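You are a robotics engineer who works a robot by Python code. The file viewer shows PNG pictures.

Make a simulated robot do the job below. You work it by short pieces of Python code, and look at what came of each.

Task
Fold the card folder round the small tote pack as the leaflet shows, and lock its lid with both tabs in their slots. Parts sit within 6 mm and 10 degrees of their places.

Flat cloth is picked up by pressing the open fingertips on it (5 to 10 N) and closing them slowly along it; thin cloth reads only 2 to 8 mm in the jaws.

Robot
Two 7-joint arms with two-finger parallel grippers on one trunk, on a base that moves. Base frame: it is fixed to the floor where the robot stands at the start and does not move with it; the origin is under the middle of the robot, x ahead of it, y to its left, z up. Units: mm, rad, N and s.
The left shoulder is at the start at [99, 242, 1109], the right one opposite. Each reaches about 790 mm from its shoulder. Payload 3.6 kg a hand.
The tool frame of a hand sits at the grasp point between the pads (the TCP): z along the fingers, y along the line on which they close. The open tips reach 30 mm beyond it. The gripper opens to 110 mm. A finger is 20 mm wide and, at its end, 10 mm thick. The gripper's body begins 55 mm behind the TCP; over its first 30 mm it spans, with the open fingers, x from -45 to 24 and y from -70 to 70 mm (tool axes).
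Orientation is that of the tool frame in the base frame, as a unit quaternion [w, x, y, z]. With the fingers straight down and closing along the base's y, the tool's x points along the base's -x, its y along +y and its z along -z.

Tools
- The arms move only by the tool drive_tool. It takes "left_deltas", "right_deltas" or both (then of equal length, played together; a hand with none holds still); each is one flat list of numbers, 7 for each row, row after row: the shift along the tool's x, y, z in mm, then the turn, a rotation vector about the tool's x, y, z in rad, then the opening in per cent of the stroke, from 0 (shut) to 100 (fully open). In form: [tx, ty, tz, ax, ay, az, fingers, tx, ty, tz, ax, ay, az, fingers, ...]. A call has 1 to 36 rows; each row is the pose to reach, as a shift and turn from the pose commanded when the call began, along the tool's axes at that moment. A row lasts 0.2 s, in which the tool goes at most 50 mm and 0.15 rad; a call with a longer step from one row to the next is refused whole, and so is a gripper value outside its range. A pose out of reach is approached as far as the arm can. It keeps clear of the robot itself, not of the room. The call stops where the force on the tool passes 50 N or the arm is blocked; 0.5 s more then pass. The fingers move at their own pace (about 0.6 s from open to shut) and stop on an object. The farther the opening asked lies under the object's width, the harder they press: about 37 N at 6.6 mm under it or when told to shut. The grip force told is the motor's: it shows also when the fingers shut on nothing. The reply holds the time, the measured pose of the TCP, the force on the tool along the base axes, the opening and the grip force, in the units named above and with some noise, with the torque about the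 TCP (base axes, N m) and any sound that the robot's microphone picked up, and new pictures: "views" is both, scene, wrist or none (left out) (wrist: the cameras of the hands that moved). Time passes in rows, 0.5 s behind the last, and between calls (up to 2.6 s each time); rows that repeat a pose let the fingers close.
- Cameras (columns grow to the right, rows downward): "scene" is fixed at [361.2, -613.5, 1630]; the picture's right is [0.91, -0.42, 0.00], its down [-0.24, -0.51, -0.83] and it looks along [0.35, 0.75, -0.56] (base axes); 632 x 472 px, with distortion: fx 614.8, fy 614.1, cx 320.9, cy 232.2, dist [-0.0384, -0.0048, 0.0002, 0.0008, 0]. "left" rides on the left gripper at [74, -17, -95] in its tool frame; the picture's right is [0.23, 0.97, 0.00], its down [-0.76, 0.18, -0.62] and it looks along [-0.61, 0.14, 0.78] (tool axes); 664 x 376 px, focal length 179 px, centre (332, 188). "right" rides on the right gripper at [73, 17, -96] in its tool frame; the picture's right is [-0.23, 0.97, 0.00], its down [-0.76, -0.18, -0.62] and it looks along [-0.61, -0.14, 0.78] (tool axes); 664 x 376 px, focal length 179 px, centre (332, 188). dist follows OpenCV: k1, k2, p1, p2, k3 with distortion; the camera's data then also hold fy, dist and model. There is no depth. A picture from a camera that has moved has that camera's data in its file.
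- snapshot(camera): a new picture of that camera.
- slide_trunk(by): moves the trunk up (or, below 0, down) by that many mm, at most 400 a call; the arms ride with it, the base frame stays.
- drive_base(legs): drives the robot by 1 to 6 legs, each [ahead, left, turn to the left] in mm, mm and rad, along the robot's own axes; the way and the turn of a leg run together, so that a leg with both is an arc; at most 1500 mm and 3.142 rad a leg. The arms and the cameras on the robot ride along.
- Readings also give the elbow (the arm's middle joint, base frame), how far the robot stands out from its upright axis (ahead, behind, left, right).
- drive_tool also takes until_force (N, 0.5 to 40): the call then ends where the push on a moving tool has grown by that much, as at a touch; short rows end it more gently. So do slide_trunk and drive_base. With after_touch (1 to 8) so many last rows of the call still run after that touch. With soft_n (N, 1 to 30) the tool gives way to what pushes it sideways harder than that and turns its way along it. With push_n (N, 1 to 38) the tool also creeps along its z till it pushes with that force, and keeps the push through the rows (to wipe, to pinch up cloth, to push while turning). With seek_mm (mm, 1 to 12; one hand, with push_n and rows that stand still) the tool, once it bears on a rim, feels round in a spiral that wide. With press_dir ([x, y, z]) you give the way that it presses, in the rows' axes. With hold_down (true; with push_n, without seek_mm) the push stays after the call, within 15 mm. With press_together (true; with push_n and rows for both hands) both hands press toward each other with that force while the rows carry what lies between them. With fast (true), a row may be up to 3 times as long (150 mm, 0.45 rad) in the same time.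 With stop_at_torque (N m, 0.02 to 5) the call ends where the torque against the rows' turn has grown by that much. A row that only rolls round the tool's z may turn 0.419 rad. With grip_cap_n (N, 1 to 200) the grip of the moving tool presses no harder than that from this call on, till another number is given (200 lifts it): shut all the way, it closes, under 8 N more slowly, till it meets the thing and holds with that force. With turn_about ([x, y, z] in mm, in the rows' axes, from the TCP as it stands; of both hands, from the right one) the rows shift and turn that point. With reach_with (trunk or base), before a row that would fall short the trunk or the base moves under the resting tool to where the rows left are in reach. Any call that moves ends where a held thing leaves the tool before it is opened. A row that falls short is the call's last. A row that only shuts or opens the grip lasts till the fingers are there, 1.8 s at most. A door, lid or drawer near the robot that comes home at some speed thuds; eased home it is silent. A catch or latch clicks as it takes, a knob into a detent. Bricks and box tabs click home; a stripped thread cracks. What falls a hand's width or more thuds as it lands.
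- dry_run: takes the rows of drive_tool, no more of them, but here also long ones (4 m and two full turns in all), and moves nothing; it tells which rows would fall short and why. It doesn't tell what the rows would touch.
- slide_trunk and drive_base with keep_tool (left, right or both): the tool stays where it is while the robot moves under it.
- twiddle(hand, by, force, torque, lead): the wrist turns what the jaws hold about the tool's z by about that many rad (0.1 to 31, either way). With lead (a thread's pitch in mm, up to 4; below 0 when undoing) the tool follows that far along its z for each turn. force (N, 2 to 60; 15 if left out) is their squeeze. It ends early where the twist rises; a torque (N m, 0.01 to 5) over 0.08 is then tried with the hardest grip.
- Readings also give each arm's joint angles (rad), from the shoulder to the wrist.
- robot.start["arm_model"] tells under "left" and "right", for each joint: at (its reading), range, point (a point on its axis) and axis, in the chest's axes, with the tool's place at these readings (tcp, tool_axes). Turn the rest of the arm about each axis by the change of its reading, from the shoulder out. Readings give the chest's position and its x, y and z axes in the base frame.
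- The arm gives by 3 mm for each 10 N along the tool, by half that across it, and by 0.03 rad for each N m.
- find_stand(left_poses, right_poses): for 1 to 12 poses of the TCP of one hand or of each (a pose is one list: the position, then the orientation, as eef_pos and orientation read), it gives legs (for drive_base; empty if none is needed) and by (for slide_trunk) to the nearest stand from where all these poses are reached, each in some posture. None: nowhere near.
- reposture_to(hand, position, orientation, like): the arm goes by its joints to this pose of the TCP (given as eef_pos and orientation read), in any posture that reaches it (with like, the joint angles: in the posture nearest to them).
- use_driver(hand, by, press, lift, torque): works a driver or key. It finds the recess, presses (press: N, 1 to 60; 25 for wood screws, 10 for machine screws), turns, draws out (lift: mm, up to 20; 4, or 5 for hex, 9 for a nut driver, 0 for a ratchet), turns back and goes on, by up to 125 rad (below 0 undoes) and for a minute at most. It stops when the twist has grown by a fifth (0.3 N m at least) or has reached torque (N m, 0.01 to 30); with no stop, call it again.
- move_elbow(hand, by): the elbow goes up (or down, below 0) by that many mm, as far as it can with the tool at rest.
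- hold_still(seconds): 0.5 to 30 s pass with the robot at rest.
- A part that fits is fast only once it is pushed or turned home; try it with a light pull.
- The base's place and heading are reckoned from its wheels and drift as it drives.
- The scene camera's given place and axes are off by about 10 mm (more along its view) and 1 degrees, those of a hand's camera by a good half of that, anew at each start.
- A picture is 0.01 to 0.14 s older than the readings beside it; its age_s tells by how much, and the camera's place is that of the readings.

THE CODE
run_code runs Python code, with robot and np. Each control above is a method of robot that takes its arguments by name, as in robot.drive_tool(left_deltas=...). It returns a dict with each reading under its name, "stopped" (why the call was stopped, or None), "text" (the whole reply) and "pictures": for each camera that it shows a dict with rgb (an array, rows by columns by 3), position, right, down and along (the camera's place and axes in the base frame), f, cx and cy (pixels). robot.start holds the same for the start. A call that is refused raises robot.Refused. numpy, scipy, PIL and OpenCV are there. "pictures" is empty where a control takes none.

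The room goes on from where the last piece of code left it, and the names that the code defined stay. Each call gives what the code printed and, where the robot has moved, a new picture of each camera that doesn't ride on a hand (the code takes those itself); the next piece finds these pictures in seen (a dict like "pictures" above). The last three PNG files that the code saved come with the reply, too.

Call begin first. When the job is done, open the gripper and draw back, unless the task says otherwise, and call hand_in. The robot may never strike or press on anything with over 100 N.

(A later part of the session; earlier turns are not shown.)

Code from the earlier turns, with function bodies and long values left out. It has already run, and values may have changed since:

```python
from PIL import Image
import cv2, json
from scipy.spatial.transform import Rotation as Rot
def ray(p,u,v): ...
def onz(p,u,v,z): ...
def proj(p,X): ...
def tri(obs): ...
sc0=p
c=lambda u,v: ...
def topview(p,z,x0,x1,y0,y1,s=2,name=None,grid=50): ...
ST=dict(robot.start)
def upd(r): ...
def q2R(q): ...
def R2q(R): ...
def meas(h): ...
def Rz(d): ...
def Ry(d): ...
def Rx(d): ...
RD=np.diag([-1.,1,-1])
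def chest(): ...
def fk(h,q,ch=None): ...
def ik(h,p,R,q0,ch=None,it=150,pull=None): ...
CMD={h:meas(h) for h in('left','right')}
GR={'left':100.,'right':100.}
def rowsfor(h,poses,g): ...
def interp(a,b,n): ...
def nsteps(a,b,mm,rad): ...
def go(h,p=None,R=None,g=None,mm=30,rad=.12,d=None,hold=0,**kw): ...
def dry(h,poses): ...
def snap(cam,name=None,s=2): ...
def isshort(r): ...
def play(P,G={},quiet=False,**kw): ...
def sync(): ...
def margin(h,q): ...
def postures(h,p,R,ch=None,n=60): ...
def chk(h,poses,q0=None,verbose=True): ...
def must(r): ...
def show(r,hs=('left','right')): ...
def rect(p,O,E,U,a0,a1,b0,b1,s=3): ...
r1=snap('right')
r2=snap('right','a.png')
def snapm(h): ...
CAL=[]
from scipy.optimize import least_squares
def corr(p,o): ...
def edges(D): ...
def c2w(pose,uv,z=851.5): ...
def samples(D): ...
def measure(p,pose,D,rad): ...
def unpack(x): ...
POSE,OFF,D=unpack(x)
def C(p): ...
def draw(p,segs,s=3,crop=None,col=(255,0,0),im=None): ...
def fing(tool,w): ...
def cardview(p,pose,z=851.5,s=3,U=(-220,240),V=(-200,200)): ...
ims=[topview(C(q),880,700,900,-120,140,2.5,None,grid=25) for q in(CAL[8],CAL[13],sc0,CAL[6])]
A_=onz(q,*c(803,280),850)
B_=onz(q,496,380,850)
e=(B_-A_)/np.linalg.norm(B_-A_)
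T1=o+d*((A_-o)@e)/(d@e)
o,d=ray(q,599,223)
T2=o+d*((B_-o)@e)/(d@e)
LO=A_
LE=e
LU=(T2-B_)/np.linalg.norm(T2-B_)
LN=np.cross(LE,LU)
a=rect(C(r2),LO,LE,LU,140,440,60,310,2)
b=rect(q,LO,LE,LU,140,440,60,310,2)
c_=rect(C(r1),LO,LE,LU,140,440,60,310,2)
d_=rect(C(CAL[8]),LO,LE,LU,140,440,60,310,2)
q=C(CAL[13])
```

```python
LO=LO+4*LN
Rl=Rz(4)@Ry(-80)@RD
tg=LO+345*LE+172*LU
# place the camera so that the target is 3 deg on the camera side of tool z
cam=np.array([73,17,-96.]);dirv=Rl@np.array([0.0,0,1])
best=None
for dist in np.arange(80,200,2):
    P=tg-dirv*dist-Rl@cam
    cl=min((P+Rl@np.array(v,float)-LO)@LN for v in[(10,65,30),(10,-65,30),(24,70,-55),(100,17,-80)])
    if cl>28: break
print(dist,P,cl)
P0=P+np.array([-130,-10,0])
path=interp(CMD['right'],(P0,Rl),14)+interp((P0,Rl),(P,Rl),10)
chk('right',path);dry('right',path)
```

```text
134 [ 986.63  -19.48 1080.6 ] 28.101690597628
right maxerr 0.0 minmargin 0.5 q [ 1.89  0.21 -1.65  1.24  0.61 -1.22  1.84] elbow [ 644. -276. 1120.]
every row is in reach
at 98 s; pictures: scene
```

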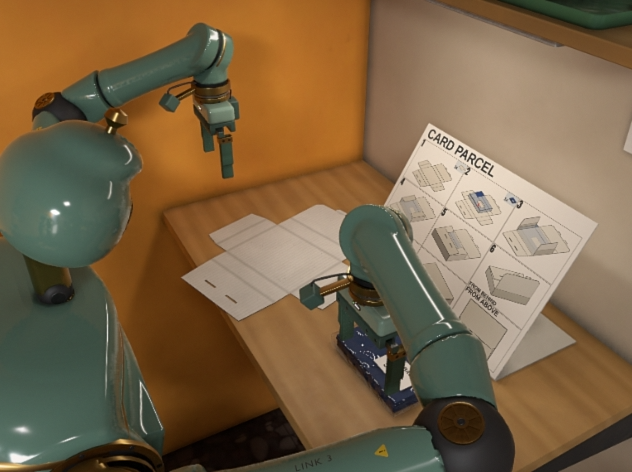

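```python
play({'right':path[:14]},quiet=True)
play({'right':path[14:]},until_force=3)
ps=[snapm('right') for i in range(4)]
q=C(ps[0]);q['rgb']=np.mean([p_['rgb'] for p_ in ps],0).astype(np.uint8)
play({'right':path[13:][::-1][1:]},quiet=True)
go('right',[700,-100,1020],Rz(4)@RD,quiet=True)
Image.fromarray(rect(q,LO,LE,LU,280,410,110,200,10)).save('a.png')
Image.fromarray(rect(q,LO,LE,LU,140,290,110,290,7)).save('b.png')
```

```text
t107.9 stop=
 right p=[986.3, -19.7, 1081.7] F=[0.5, 0.1, -0.1] w=109.5 g=0.1
at 115 s; pictures: scene, a.png, b.png
```

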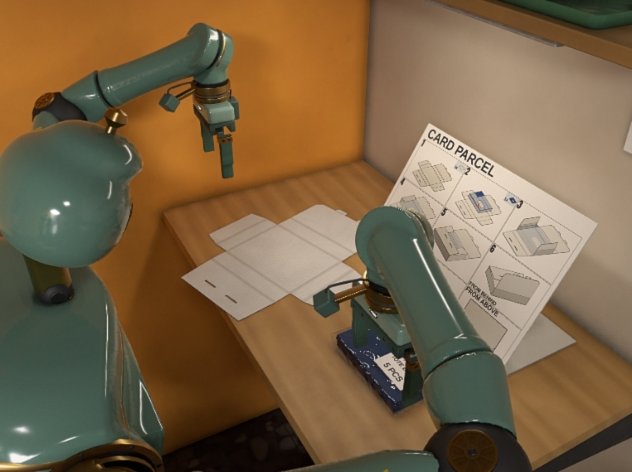

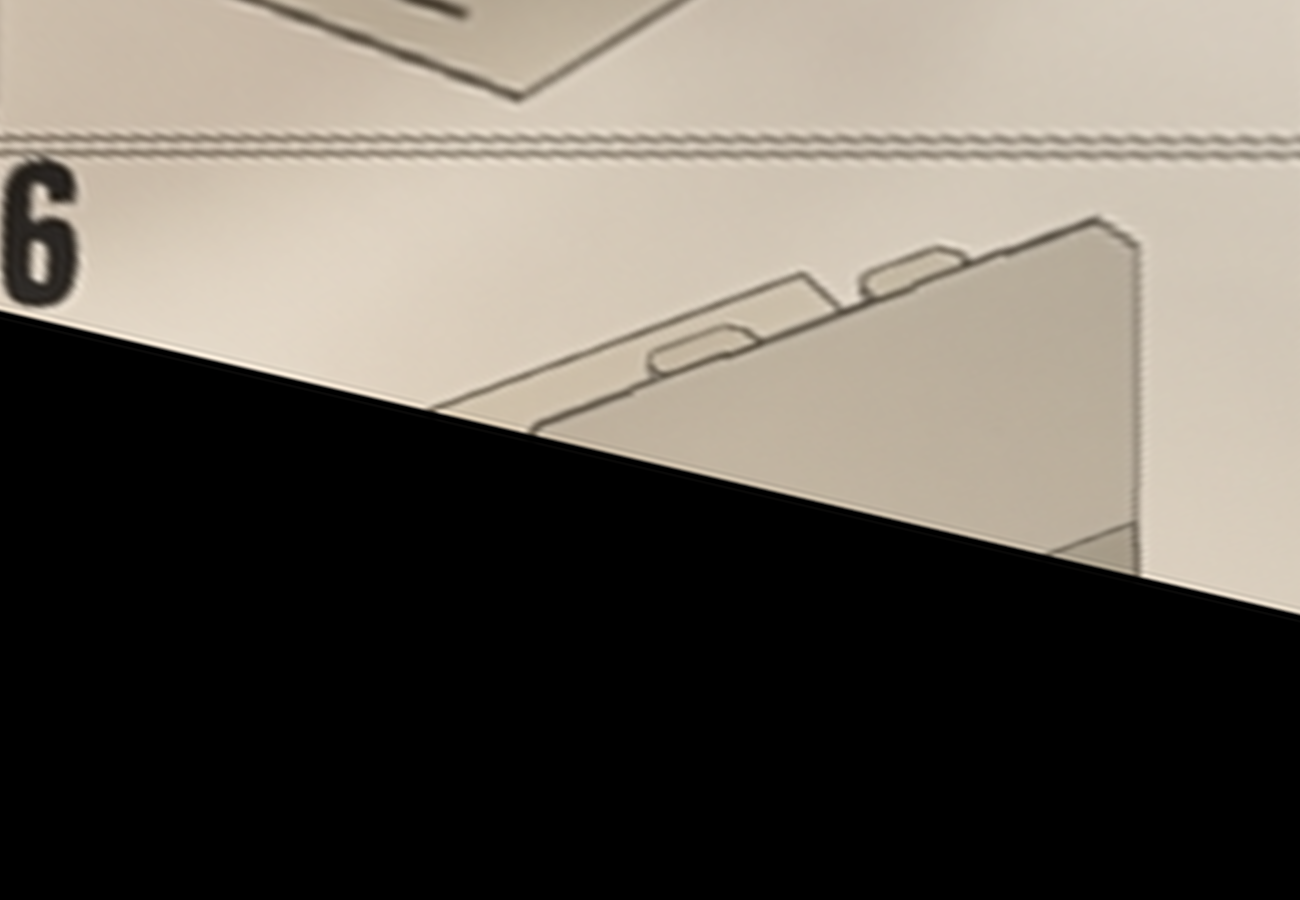

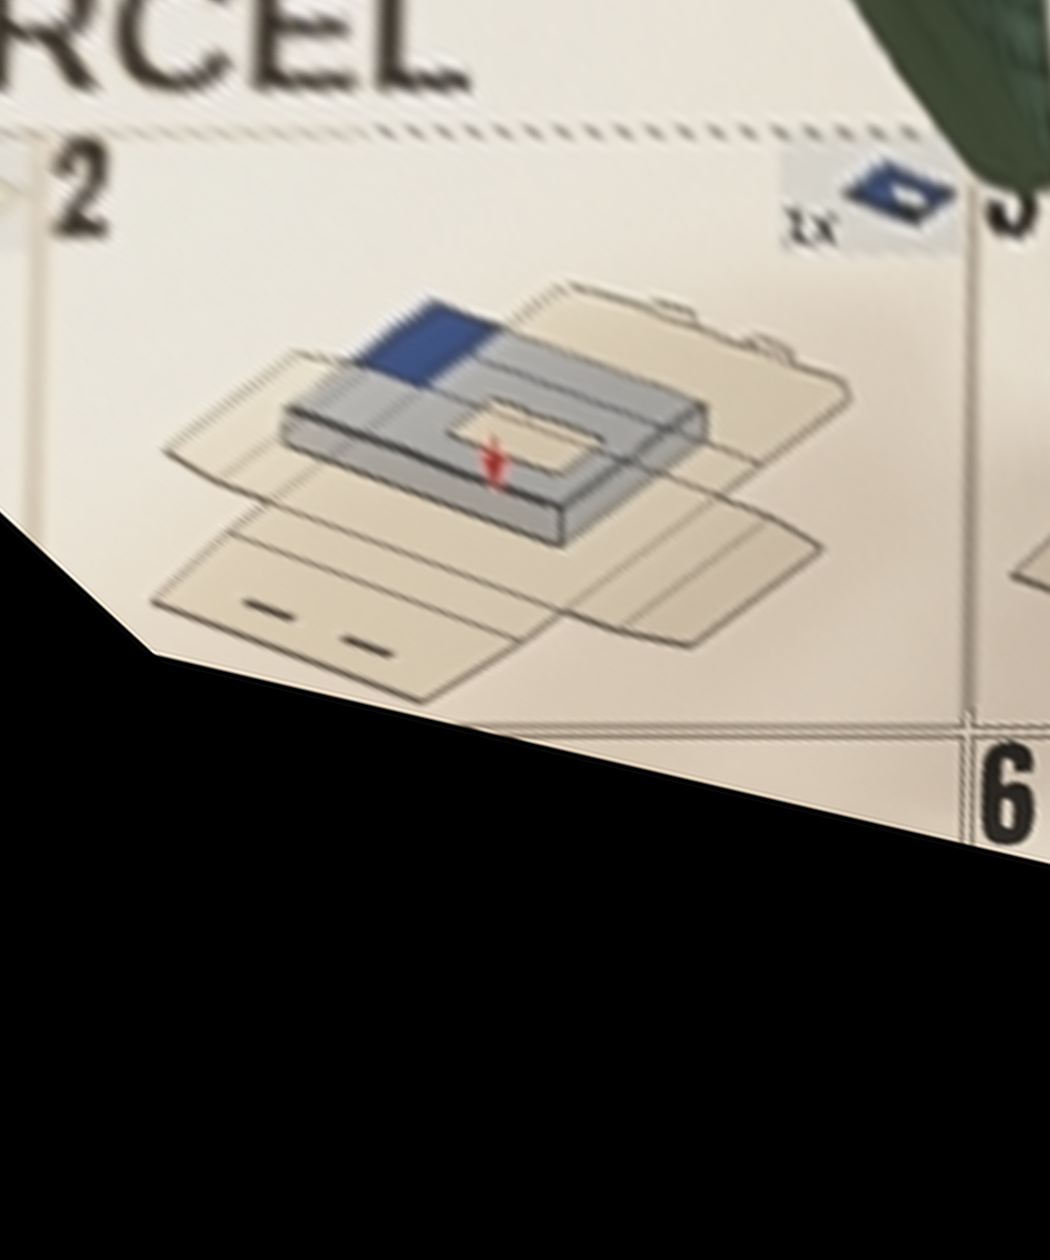

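```python
def fitflat(pics,pose0,rads=(12,8,5,3,2),sel=None):
    pose=np.array(pose0,float);P=samples(D)[0]
    keep=np.ones(len(P),bool) if sel is None else sel(P)
    for rad in rads:
        M=[]
        for p_ in pics:
            i,m,n=measure(C(p_),pose,D,rad);k=keep[i];M.append((i[k],m[k],n[k]))
        def res(x):
            W=c2w(x,P)
            return np.concatenate([((proj(C(p_),W[i])-m)*n).sum(1) for p_,(i,m,n) in zip(pics,M) if len(i)])
        s_=least_squares(res,pose,loss='soft_l1',f_scale=.4);pose=s_.x
    print('fit',pose,'med',np.median(np.abs(s_.fun)).round(2),[len(m[0]) for m in M]);return pose
def scene(n=1):
    ps=[snap('scene') for i in range(n)];p=ps[0];p['h']='scene'
    if n>1:p['rgb']=np.mean([q['rgb'] for q in ps],0).astype(np.uint8)
    return p
go('left',[746,384,1000],Rz(20.4)@RD,g=90,quiet=True)
go('left',[746,384,890],quiet=True,hold=1);print(ST['left_elbow'])
r=go('left',[746,384,876],mm=1.5,until_force=3)
a=CMD['left'];b=(a[0]+[-84,-31,0],a[1])
r=play({'left':[a,a]+interp(a,b,12)},push_n=6)
sp=scene();POSE=fitflat([sp],[662,353,20.4])
```

```text
[474.2, 476.1, 1118.0]
t119.8 stop=stopped in row 6 (left hand): the force on the tool changed by as much as was asked; the c
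 left p=[746.9, 381.3, 882.3] F=[-0.6, 0.7, 0.8] w=98.6 g=0.0
 !! stopped in row 6 (left hand): the force on the tool changed by as much as was asked; the commanded pose now lies on the row's line, as far along as the tool got
t123.0 stop=
 left p=[662.3, 349.9, 882.3] F=[2.1, 1.7, 6.5] w=98.7 g=0.0
fit [686.29 360.55  20.11] med 0.07 [200]
at 123 s; pictures: scene
```

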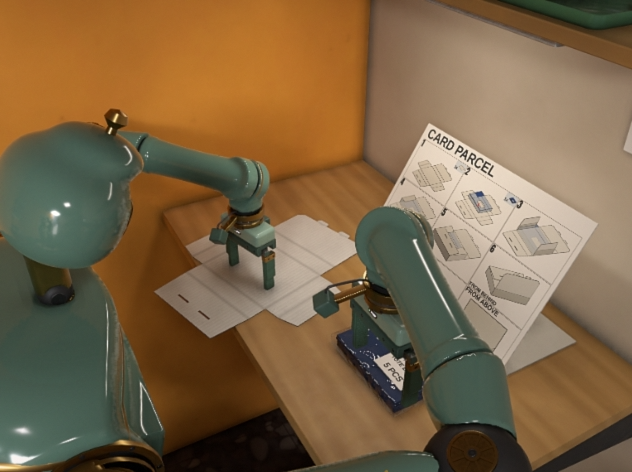

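```python
def rigid(tool,p0,p1):
    R=Rz(p1[2]-p0[2]);return np.r_[p1[:2],0]+R@(tool[0]-np.r_[p0[:2],0]),R@tool[1]
def drag(h,p0,ways,f=6,mm=7,deg=3,pre=3):
    a=CMD[h];rows=[a]*pre;cur=np.array(p0,float)
    for w in ways:
        w=np.array(w,float);n=max(1,int(np.ceil(np.linalg.norm(w[:2]-cur[:2])/mm)),int(np.ceil(abs(w[2]-cur[2])/deg)))
        rows+=[rigid(a,p0,cur+(w-cur)*k/n) for k in range(1,n+1)];cur=w
    assert len(rows)<=36,len(rows)
    return play({h:rows},push_n=f)
drag('left',POSE,[[664,352,20],[664,345,3.9]])
sp=scene();POSE=fitflat([sp],[664,345,3.9])
drag('left',POSE,[[668,280,3.9]])
sp=scene();POSE=fitflat([sp],[668,280,3.9])
```

```text
t125.9 stop=
 left p=[638.3, 341.2, 882.0] F=[0.5, -0.4, 8.8] w=98.6 g=0.1
fit [671.32 353.63  18.07] med 0.08 [211]
t129.1 stop=
 left p=[632.6, 276.5, 882.7] F=[-0.6, 1.6, 5.8] w=98.5 g=0.1
fit [671.71 325.55  14.8 ] med 0.07 [226]
at 129 s; pictures: scene
```

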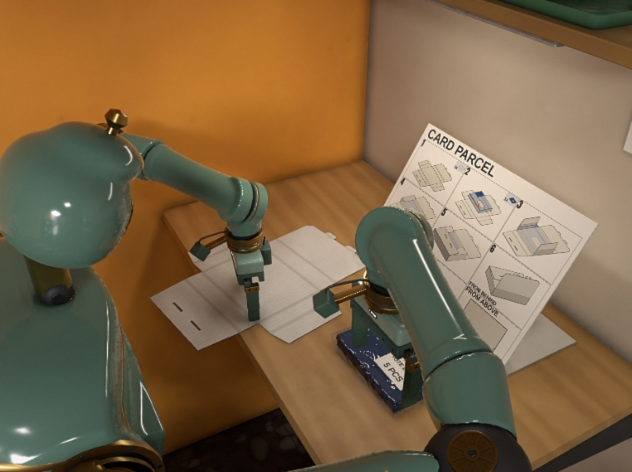

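```python
def uvw(pose,u,v,z): return c2w(pose,[u,v],z)[0]
go('left',d=[0,0,60],quiet=True)
Rp=Rz(POSE[2]-90)@RD
go('left',uvw(POSE,0,198,930),Rp,g=75,quiet=True);print(ST['left_elbow'],ST['left_joint angles'])
go('left',uvw(POSE,0,198,888),quiet=True,hold=1)
r=go('left',uvw(POSE,0,198,874),mm=1.5,until_force=2.5)
q=snapm('left');POSE=fitflat([q],POSE)
Image.fromarray(q['rgb']).rotate(180).resize((1328,752)).save('a.png')
print(Rot.from_matrix(meas('left')[1]@Rp.T).as_rotvec()*57.3)
```

```text
[331.8, 530.9, 1102.9] [1.888, 1.478, -1.592, 1.691, 2.253, -1.997, -0.52]
t135.3 stop=stopped in row 6 (left hand): the force on the tool changed by as much as was asked; the c
 left p=[622.2, 516.9, 880.0] F=[0.2, -0.5, 1.3] w=82.9 g=0.0
 !! stopped in row 6 (left hand): the force on the tool changed by as much as was asked; the commanded pose now lies on the row's line, as far along as the tool got
fit [671.13 324.66  14.86] med 0.12 [27]
[-0.16 -0.02 -0.16]
at 136 s; pictures: scene, a.png
```

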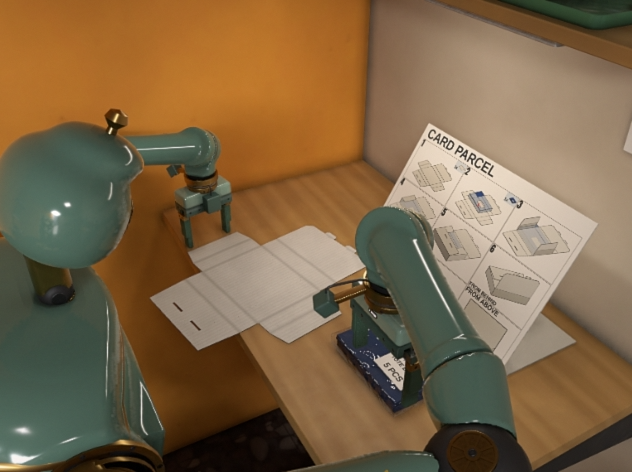

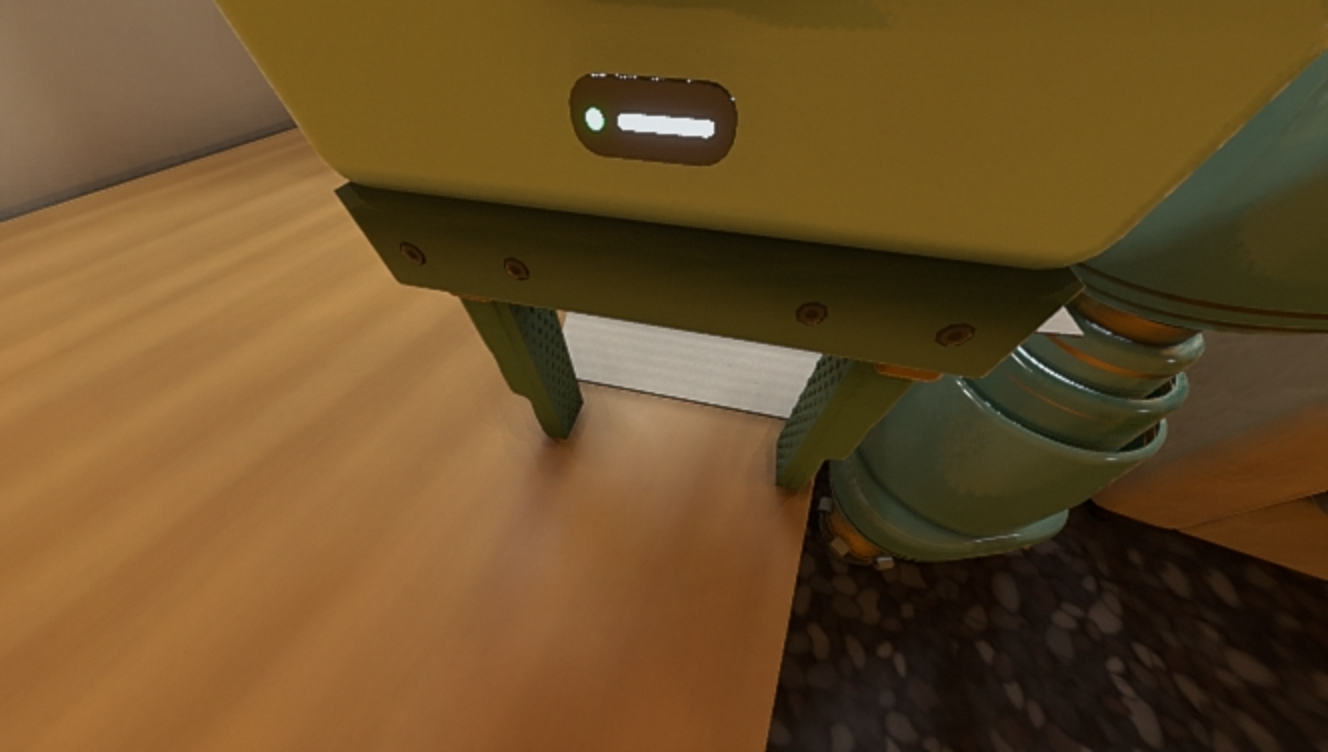

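```python
pc=np.r_[uvw(POSE,0,11.5,0)[:2],POSE[2]]
drag('left',pc,[POSE,[676,266,3.9]],f=2.5,mm=5,deg=1.5)
sp=scene();POSE=fitflat([sp],[676,266,3.9])
```

```text
t139.8 stop=
 left p=[664.4, 452.4, 880.3] F=[0.3, 1.4, 2.6] w=82.8 g=0.2
fit [680.9  265.02   6.26] med 0.09 [247]
at 140 s; pictures: scene
```

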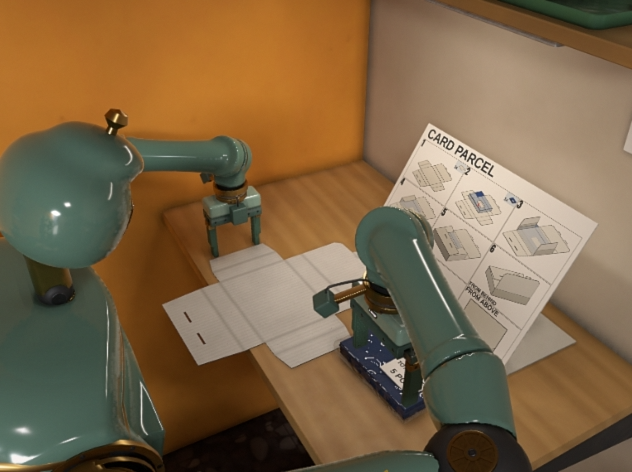

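```python
go('left',d=[0,8,60],quiet=True)
RL=Rz(4-90)@RD;RR=Rz(4+90)@RD
go('right',[790,-130,1000],RR,g=60,quiet=True)
go('left',[780,130,1000],RL,g=60,quiet=True)
for h in CMD: print(ST[h+'_joint angles'],ST[h+'_elbow'])
ql=snapm('left');qr=snapm('right')
ims=[topview(C(q),878,690,910,-140,160,2.2,None,grid=25) for q in(ql,qr)]
Image.fromarray(np.hstack(ims)).save('a.png')
```

```text
[2.039, 0.403, -1.625, 1.377, 2.45, -2.026, 0.077] [582.3, 333.1, 1163.6]
[1.763, 0.457, -1.199, 1.475, 2.442, -2.459, 0.384] [631.3, -358.0, 1093.4]
at 148 s; pictures: scene, a.png
```

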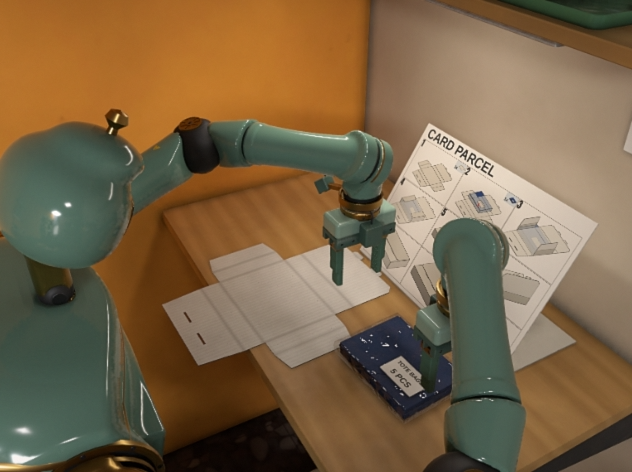

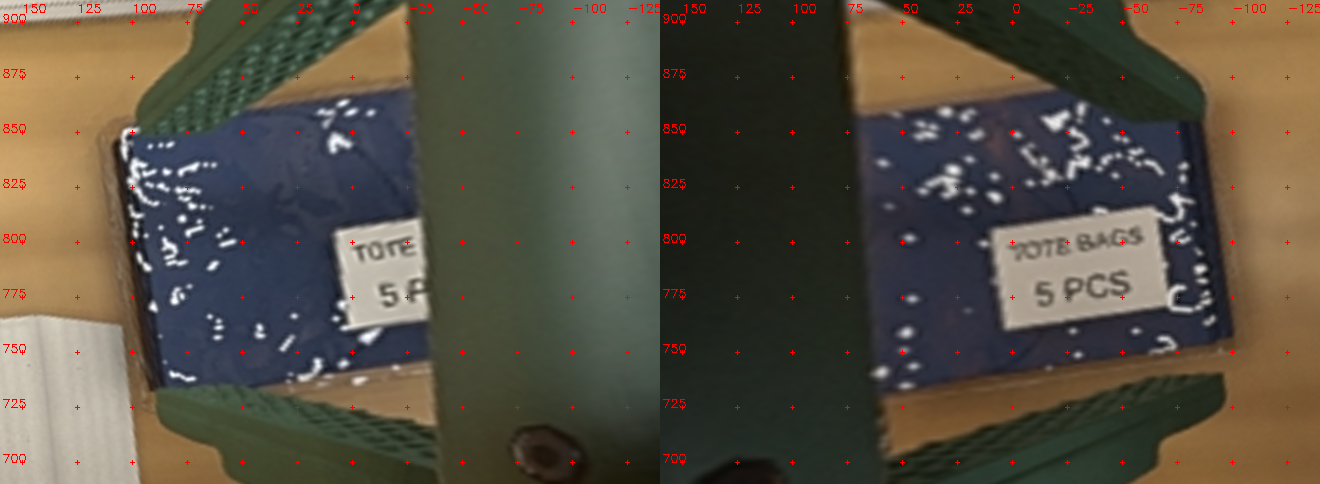

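```python
POSE=fitflat([ql,scene()],POSE)
PK=np.array([800,6.5,7.6])
def hands(pk,half,z): return {'left':(uvw(pk,0,half,z),Rz(pk[2]-90)@RD),'right':(uvw(pk,0,-half,z),Rz(pk[2]+90)@RD)}
seq=[hands(PK,116,940),hands(PK,116,885),hands(PK,103,915),hands(POSE,103,915),hands(POSE,103,886),hands(POSE,120,960)]
for h in CMD:
    pa=[];a=CMD[h]
    for s_ in seq: pa+=interp(a,s_[h],5);a=s_[h]
    chk(h,pa);dry(h,pa)
```

```text
fit [680.86 263.9    6.2 ] med 0.25 [99, 283]
left maxerr 0.2 minmargin 0.45 q [ 1.97  1.22 -1.6   1.85  2.35 -2.06 -0.2 ] elbow [ 410.  512. 1118.]
every row is in reach
right maxerr 0.2 minmargin 0.05 q [ 1.71 -0.3  -1.22  1.07  2.17 -2.34  0.57] elbow [ 613. -124. 1079.]
right hand would fall short: row 18, 19, 20, 21, 22, 23, 24, 25, 26, 27, 28, 29, 30 (row 18: the arm would meet the other arm; short by 8.0 mm and 0.0 rad; the last pose is in reach with the trunk moved by -50.0 mm; with reach_with the robot looks for a place from which the rows are in reach)
at 148 s; pictures: scene
```

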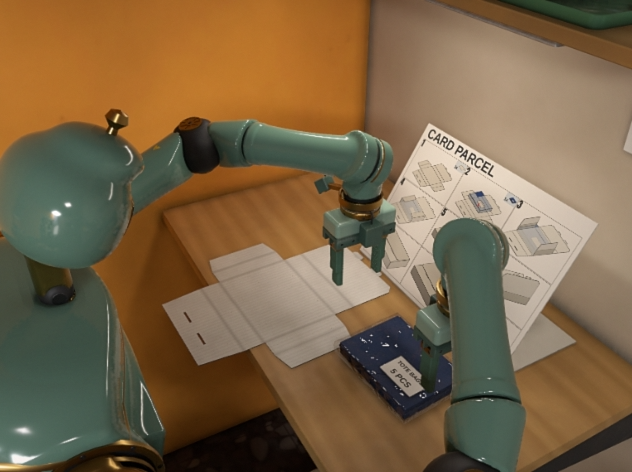

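```python
def dry2(P): print(robot.dry_run(**{h+'_deltas':rowsfor(h,v,GR[h]) for h,v in P.items()})['text'])
def path2(seq,mm=25,rad=.1,start=None):
    P={h:[] for h in seq[0]};a=dict(CMD if start is None else start)
    for s_ in seq:
        n=max(nsteps(a[h],s_[h],mm,rad) for h in s_)
        for h in s_: P[h]+=interp(a[h],s_[h],n);a[h]=s_[h]
    return P
dry2(path2(seq))
play(path2(seq[:1]),quiet=True)
play(path2(seq[1:2],mm=4),until_force=3)
ql=snapm('left');qr=snapm('right')
Image.fromarray(np.vstack([ql['rgb'][::-1,::-1][120:],qr['rgb'][::-1,::-1][120:]])).resize((1328,1024)).save('a.png')
```

```text
every row is in reach
t152.8 stop=
 left p=[784.8, 121.2, 885.0] F=[0.1, 0.6, -0.3] w=65.9 g=0.1
 right p=[817.2, -108.2, 885.3] F=[-0.4, 0.0, -0.5] w=65.7 g=0.0
at 154 s; pictures: scene, a.png
```

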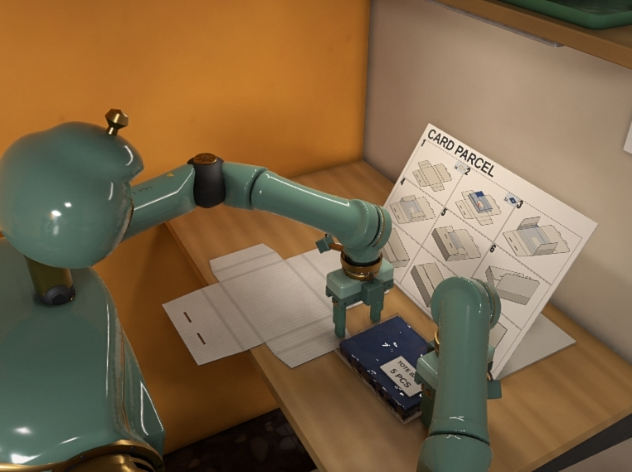

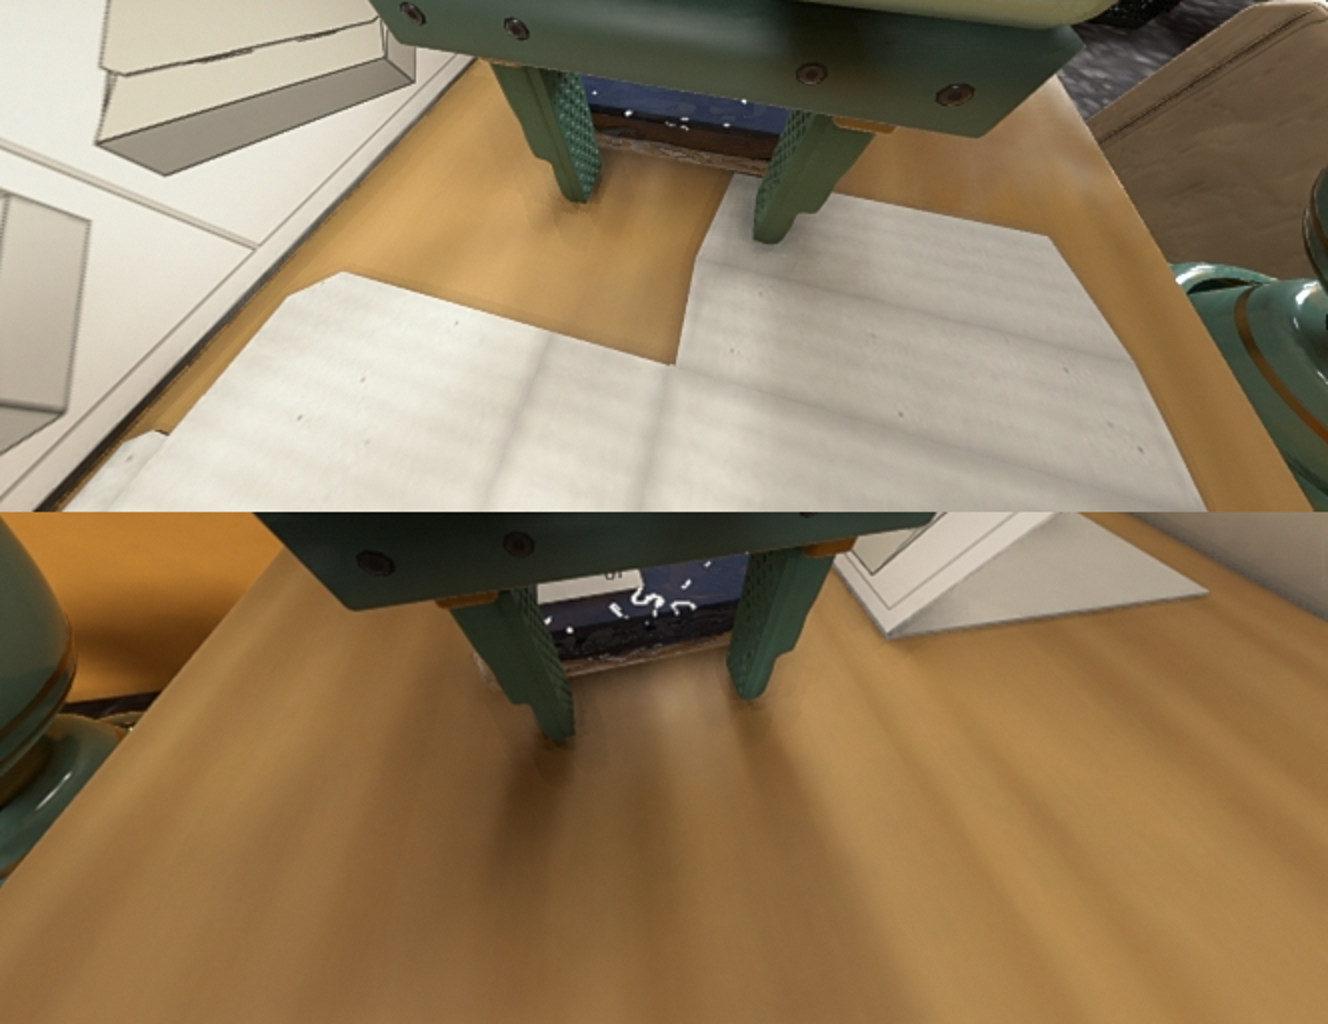

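```python
r=play(path2([hands(PK,99,885)],mm=1),until_force=4)
print(np.linalg.norm(meas('left')[0]-meas('right')[0]))
def mid_about():
    m=(CMD['left'][0]+CMD['right'][0])/2;return [float(v) for v in CMD['right'][1].T@(m-CMD['right'][0])]
r=play({h:[CMD[h]]*6 for h in CMD},push_n=12,press_together=True,turn_about=mid_about())
print(np.linalg.norm(meas('left')[0]-meas('right')[0]))
```

```text
t157.2 stop=stopped in row 14 (left hand): the force on the tool changed by as much as was asked; the 
 left p=[785.3, 111.3, 885.6] F=[0.1, 0.6, 0.4] w=65.9 g=0.1
 right p=[813.2, -98.4, 886.5] F=[-0.7, -0.3, -0.5] w=65.7 g=0.1
 !! stopped in row 14 (left hand): the force on the tool changed by as much as was asked; the commanded pose now lies on the row's line, as far along as the tool got
211.54978137544836
t158.5 stop=
 left p=[786.4, 110.0, 886.4] F=[0.03, 11.29, 0.49] w=66.2 g=1.3
 right p=[815.1, -96.8, 887.4] F=[-0.57, -10.6, 2.41] w=66.1 g=1.7
208.7844103375537
at 159 s; pictures: scene
```

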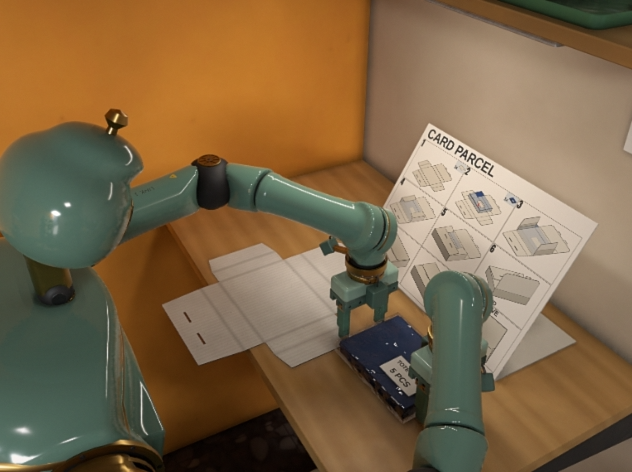

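```python
def carry(dl,dyaw=0,mm=8,f=12,hold=2,**kw):
    dl=np.array(dl,float);n=max(1,int(np.ceil(np.linalg.norm(dl)/mm)));args={}
    for h in CMD:
        R=CMD[h][1];rows=[]
        for k in list(range(1,n+1))+[n]*hold: rows+=list(R.T@dl*k/n)+list(R.T@np.array([0,0,np.radians(dyaw)*k/n]))+[GR[h]]
        args[h+'_deltas']=[float(v) for v in rows]
    r=upd(robot.drive_tool(**args,push_n=f,press_together=True,turn_about=mid_about(),**kw));sync();show(r);return r
carry([0,0,25],mm=4)
ql=snapm('left');qr=snapm('right')
Image.fromarray(np.vstack([ql['rgb'][::-1,::-1][120:],qr['rgb'][::-1,::-1][120:]])).resize((1328,1024)).save('a.png')
```

```text
t160.5 stop=
 left p=[787.0, 111.0, 911.2] F=[-0.69, 12.62, -0.9] w=66.2 g=1.4
 right p=[814.3, -97.2, 909.9] F=[0.1, -12.24, 0.19] w=66.1 g=1.6
at 162 s; pictures: scene, a.png
```

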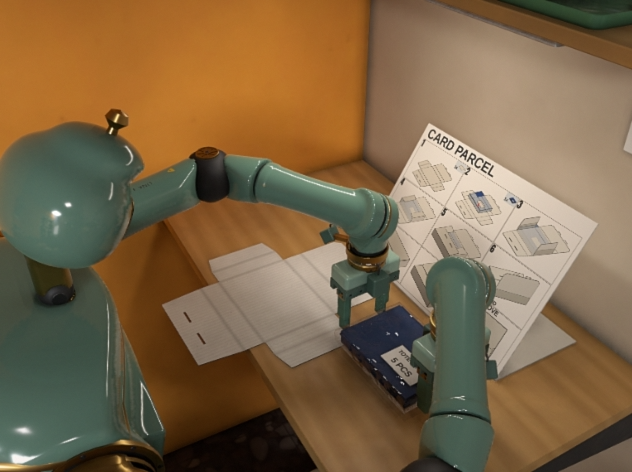

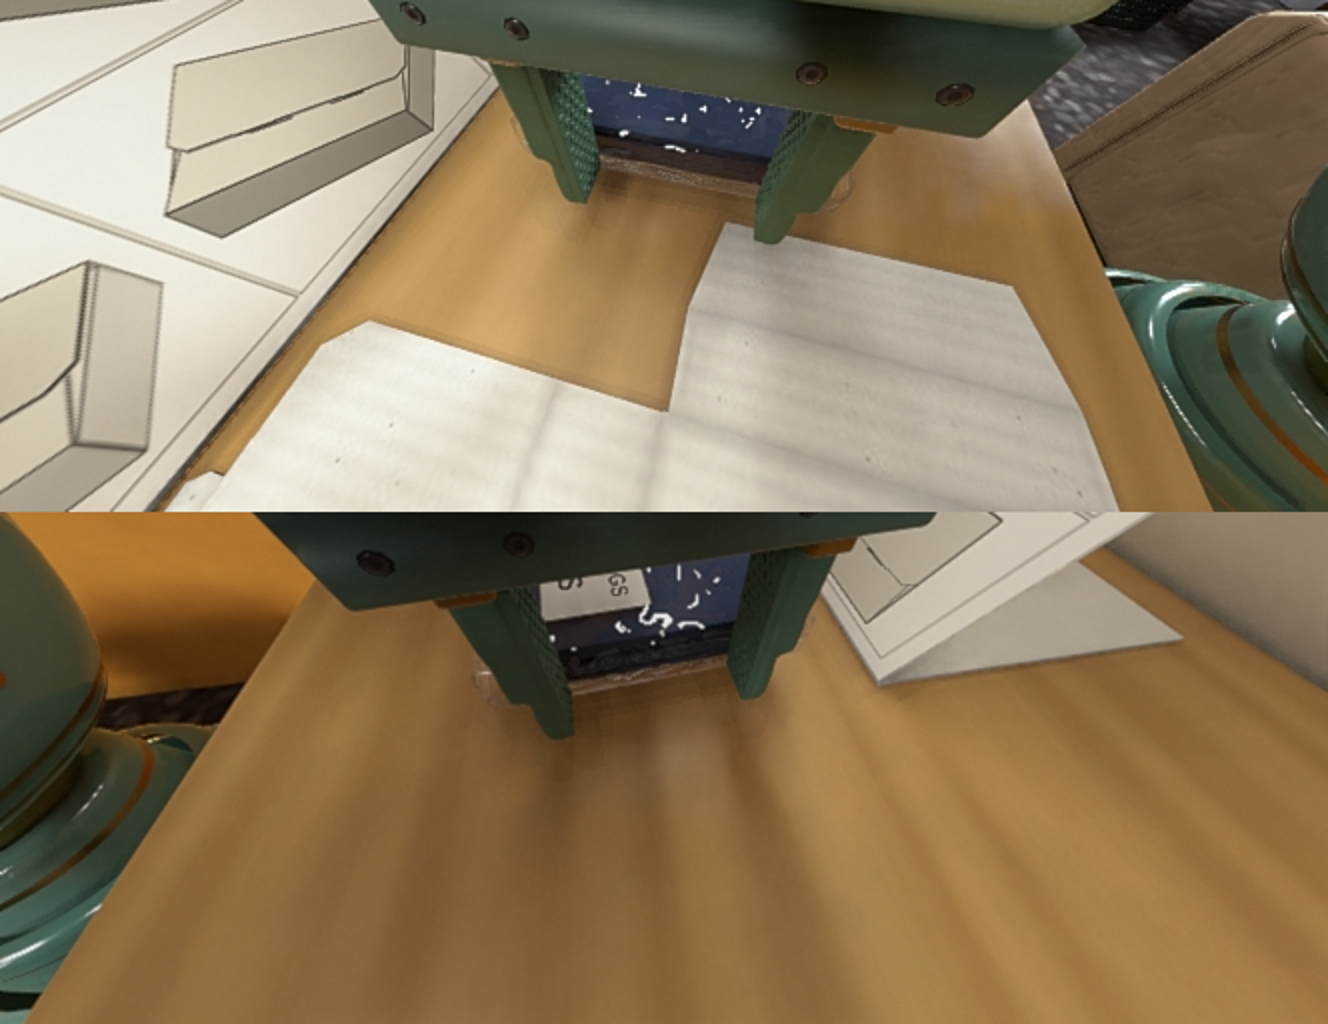

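```python
def midpose():
    a,b=meas('left')[0],meas('right')[0];m=(a+b)/2;d=a-b
    return m,np.degrees(np.arctan2(-d[0],d[1]))
m,yaw=midpose()
r=carry([POSE[0]-m[0],POSE[1]-m[1],0],POSE[2]-yaw,mm=10)
print(midpose())
ql=snapm('left');qr=snapm('right');POSE=fitflat([ql,qr],POSE)
Image.fromarray(np.vstack([ql['rgb'][::-1,::-1][120:],qr['rgb'][::-1,::-1][120:]])).resize((1328,1024)).save('a.png')
```

```text
t168.2 stop=
 left p=[669.3, 368.2, 906.6] F=[-0.89, 6.15, -0.17] w=65.6 g=0.2
 right p=[694.1, 160.7, 913.5] F=[1.18, -6.07, -0.7] w=65.7 g=0.4
(array([681.7 , 264.45, 910.05]), np.float64(6.815551413352228))
fit [680.3  265.91   6.65] med 0.47 [123, 160]
at 169 s; pictures: scene, a.png
```

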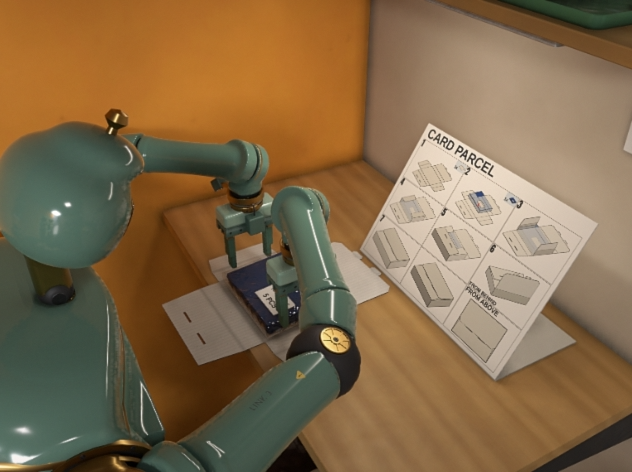

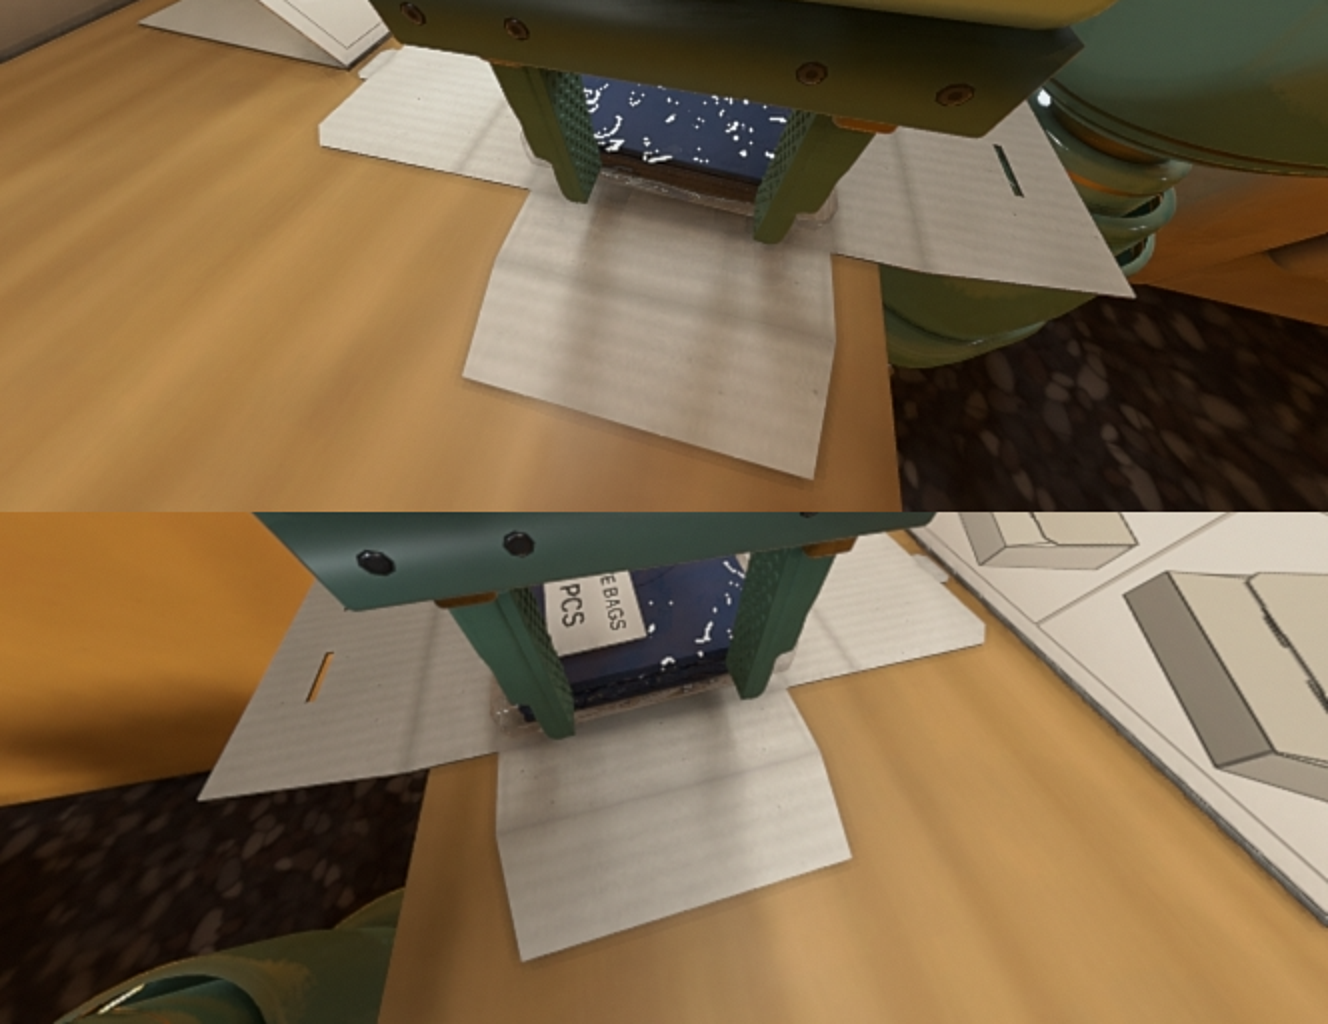

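```python
m,yaw=midpose()
r=carry([POSE[0]-m[0],POSE[1]-m[1],-20],0,mm=3,f=8)
m,yaw=midpose();print(m,yaw)
pk=np.r_[m[:2],yaw]
S={h:(CMD[h][0]+s*(uvw(pk,0,12,0)-uvw(pk,0,0,0))+[0,0,1],CMD[h][1]) for h,s in(('left',1),('right',-1))}
play(path2([S],mm=3))
play(path2([hands(pk,135,975)],mm=20),{'left':100,'right':100},quiet=True)
ql=snapm('left');qr=snapm('right');POSE=fitflat([ql,qr],POSE)
def gridcard(im,s,U,V,marks):
    for (u0,v0),(u1,v1) in marks: cv2.line(im,(int((V[1]-v0)*s),int((U[1]-u0)*s)),(int((V[1]-v1)*s),int((U[1]-u1)*s)),(255,0,0),1)
    return im
def box(a,b): return [((a,b),(a,-b)),((a,-b),(-a,-b)),((-a,-b),(-a,b)),((-a,b),(a,b))]
ims=[gridcard(cardview(C(q),POSE,z,2.5,(-110,110),(-130,130)),2.5,(-110,110),(-130,130),bx) for q in(ql,qr) for z,bx in((879,box(62.3,84.3)),(852,box(73.8,99)))]
Image.fromarray(np.vstack([np.hstack(ims[0::2]),np.hstack(ims[1::2])])).save('a.png')
```

```text
t171.2 stop=
 left p=[666.3, 370.0, 890.7] F=[-0.96, 8.44, 6.67] w=65.7 g=0.0
 right p=[691.6, 161.9, 908.6] F=[6.69, -8.88, 38.07] w=64.9 g=0.0
[678.95 265.95 899.65] 6.931782395287512
t173.0 stop=
 left p=[667.5, 378.3, 887.1] F=[-0.2, 0.8, 0.8] w=65.7 g=0.0
 right p=[692.7, 150.5, 906.6] F=[4.0, -3.6, 30.8] w=64.9 g=0.1
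fit [679.76 259.96   7.37] med 0.26 [104, 140]
at 176 s; pictures: scene, a.png
```

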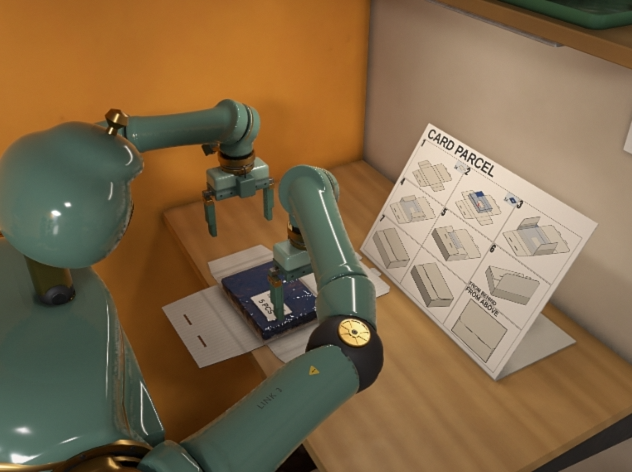

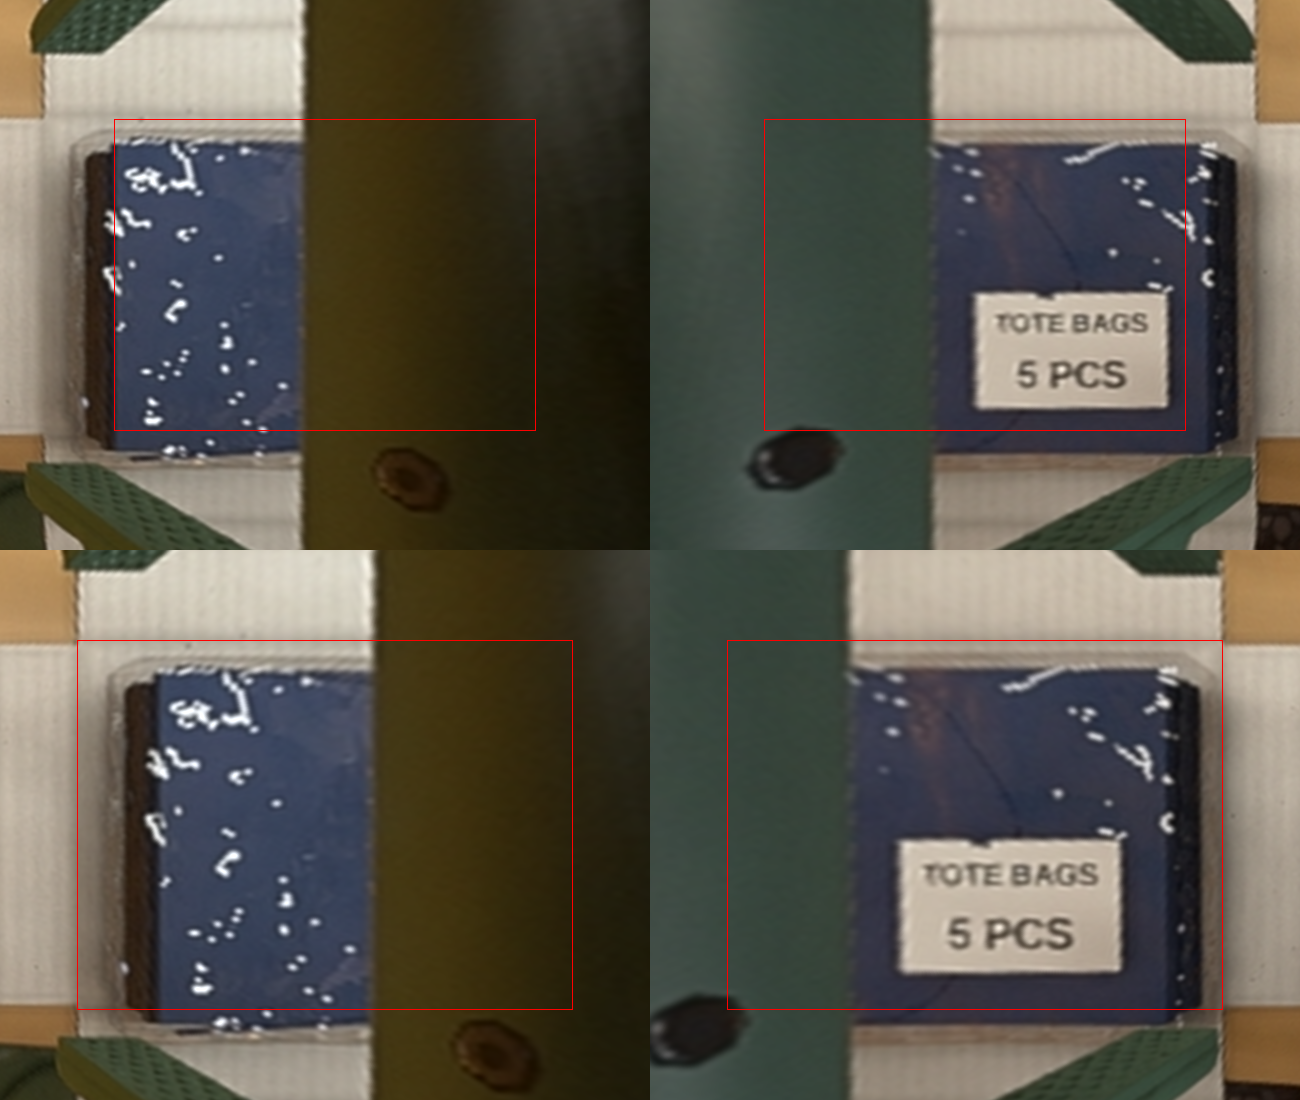

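```python
go('right',[720,-20,1020],Rz(40)@RD,quiet=True)
go('left',uvw(POSE,-20,10,1000),Rz(POSE[2])@RD,quiet=True)
q1=snapm('left')
go('left',uvw(POSE,20,60,1020),Rz(POSE[2])@Ry(12)@RD,quiet=True)
q2=snapm('left');sp=scene()
POSE=fitflat([q1,q2,sp],POSE)
U_=(-110,110);V_=(-130,130)
def views(qs,z,bx,s=2.5,U_=U_,V_=V_): return [gridcard(cardview(C(q),POSE,z,s,U_,V_),s,U_,V_,bx) for q in qs]
ims=views([q1,q2,sp,qr],879,box(62.3,86))
Image.fromarray(np.vstack([np.hstack(ims[:2]),np.hstack(ims[2:])])).save('a.png')
```

```text
fit [680.27 260.15   7.35] med 0.38 [133, 125, 229]
at 184 s; pictures: scene, a.png
```

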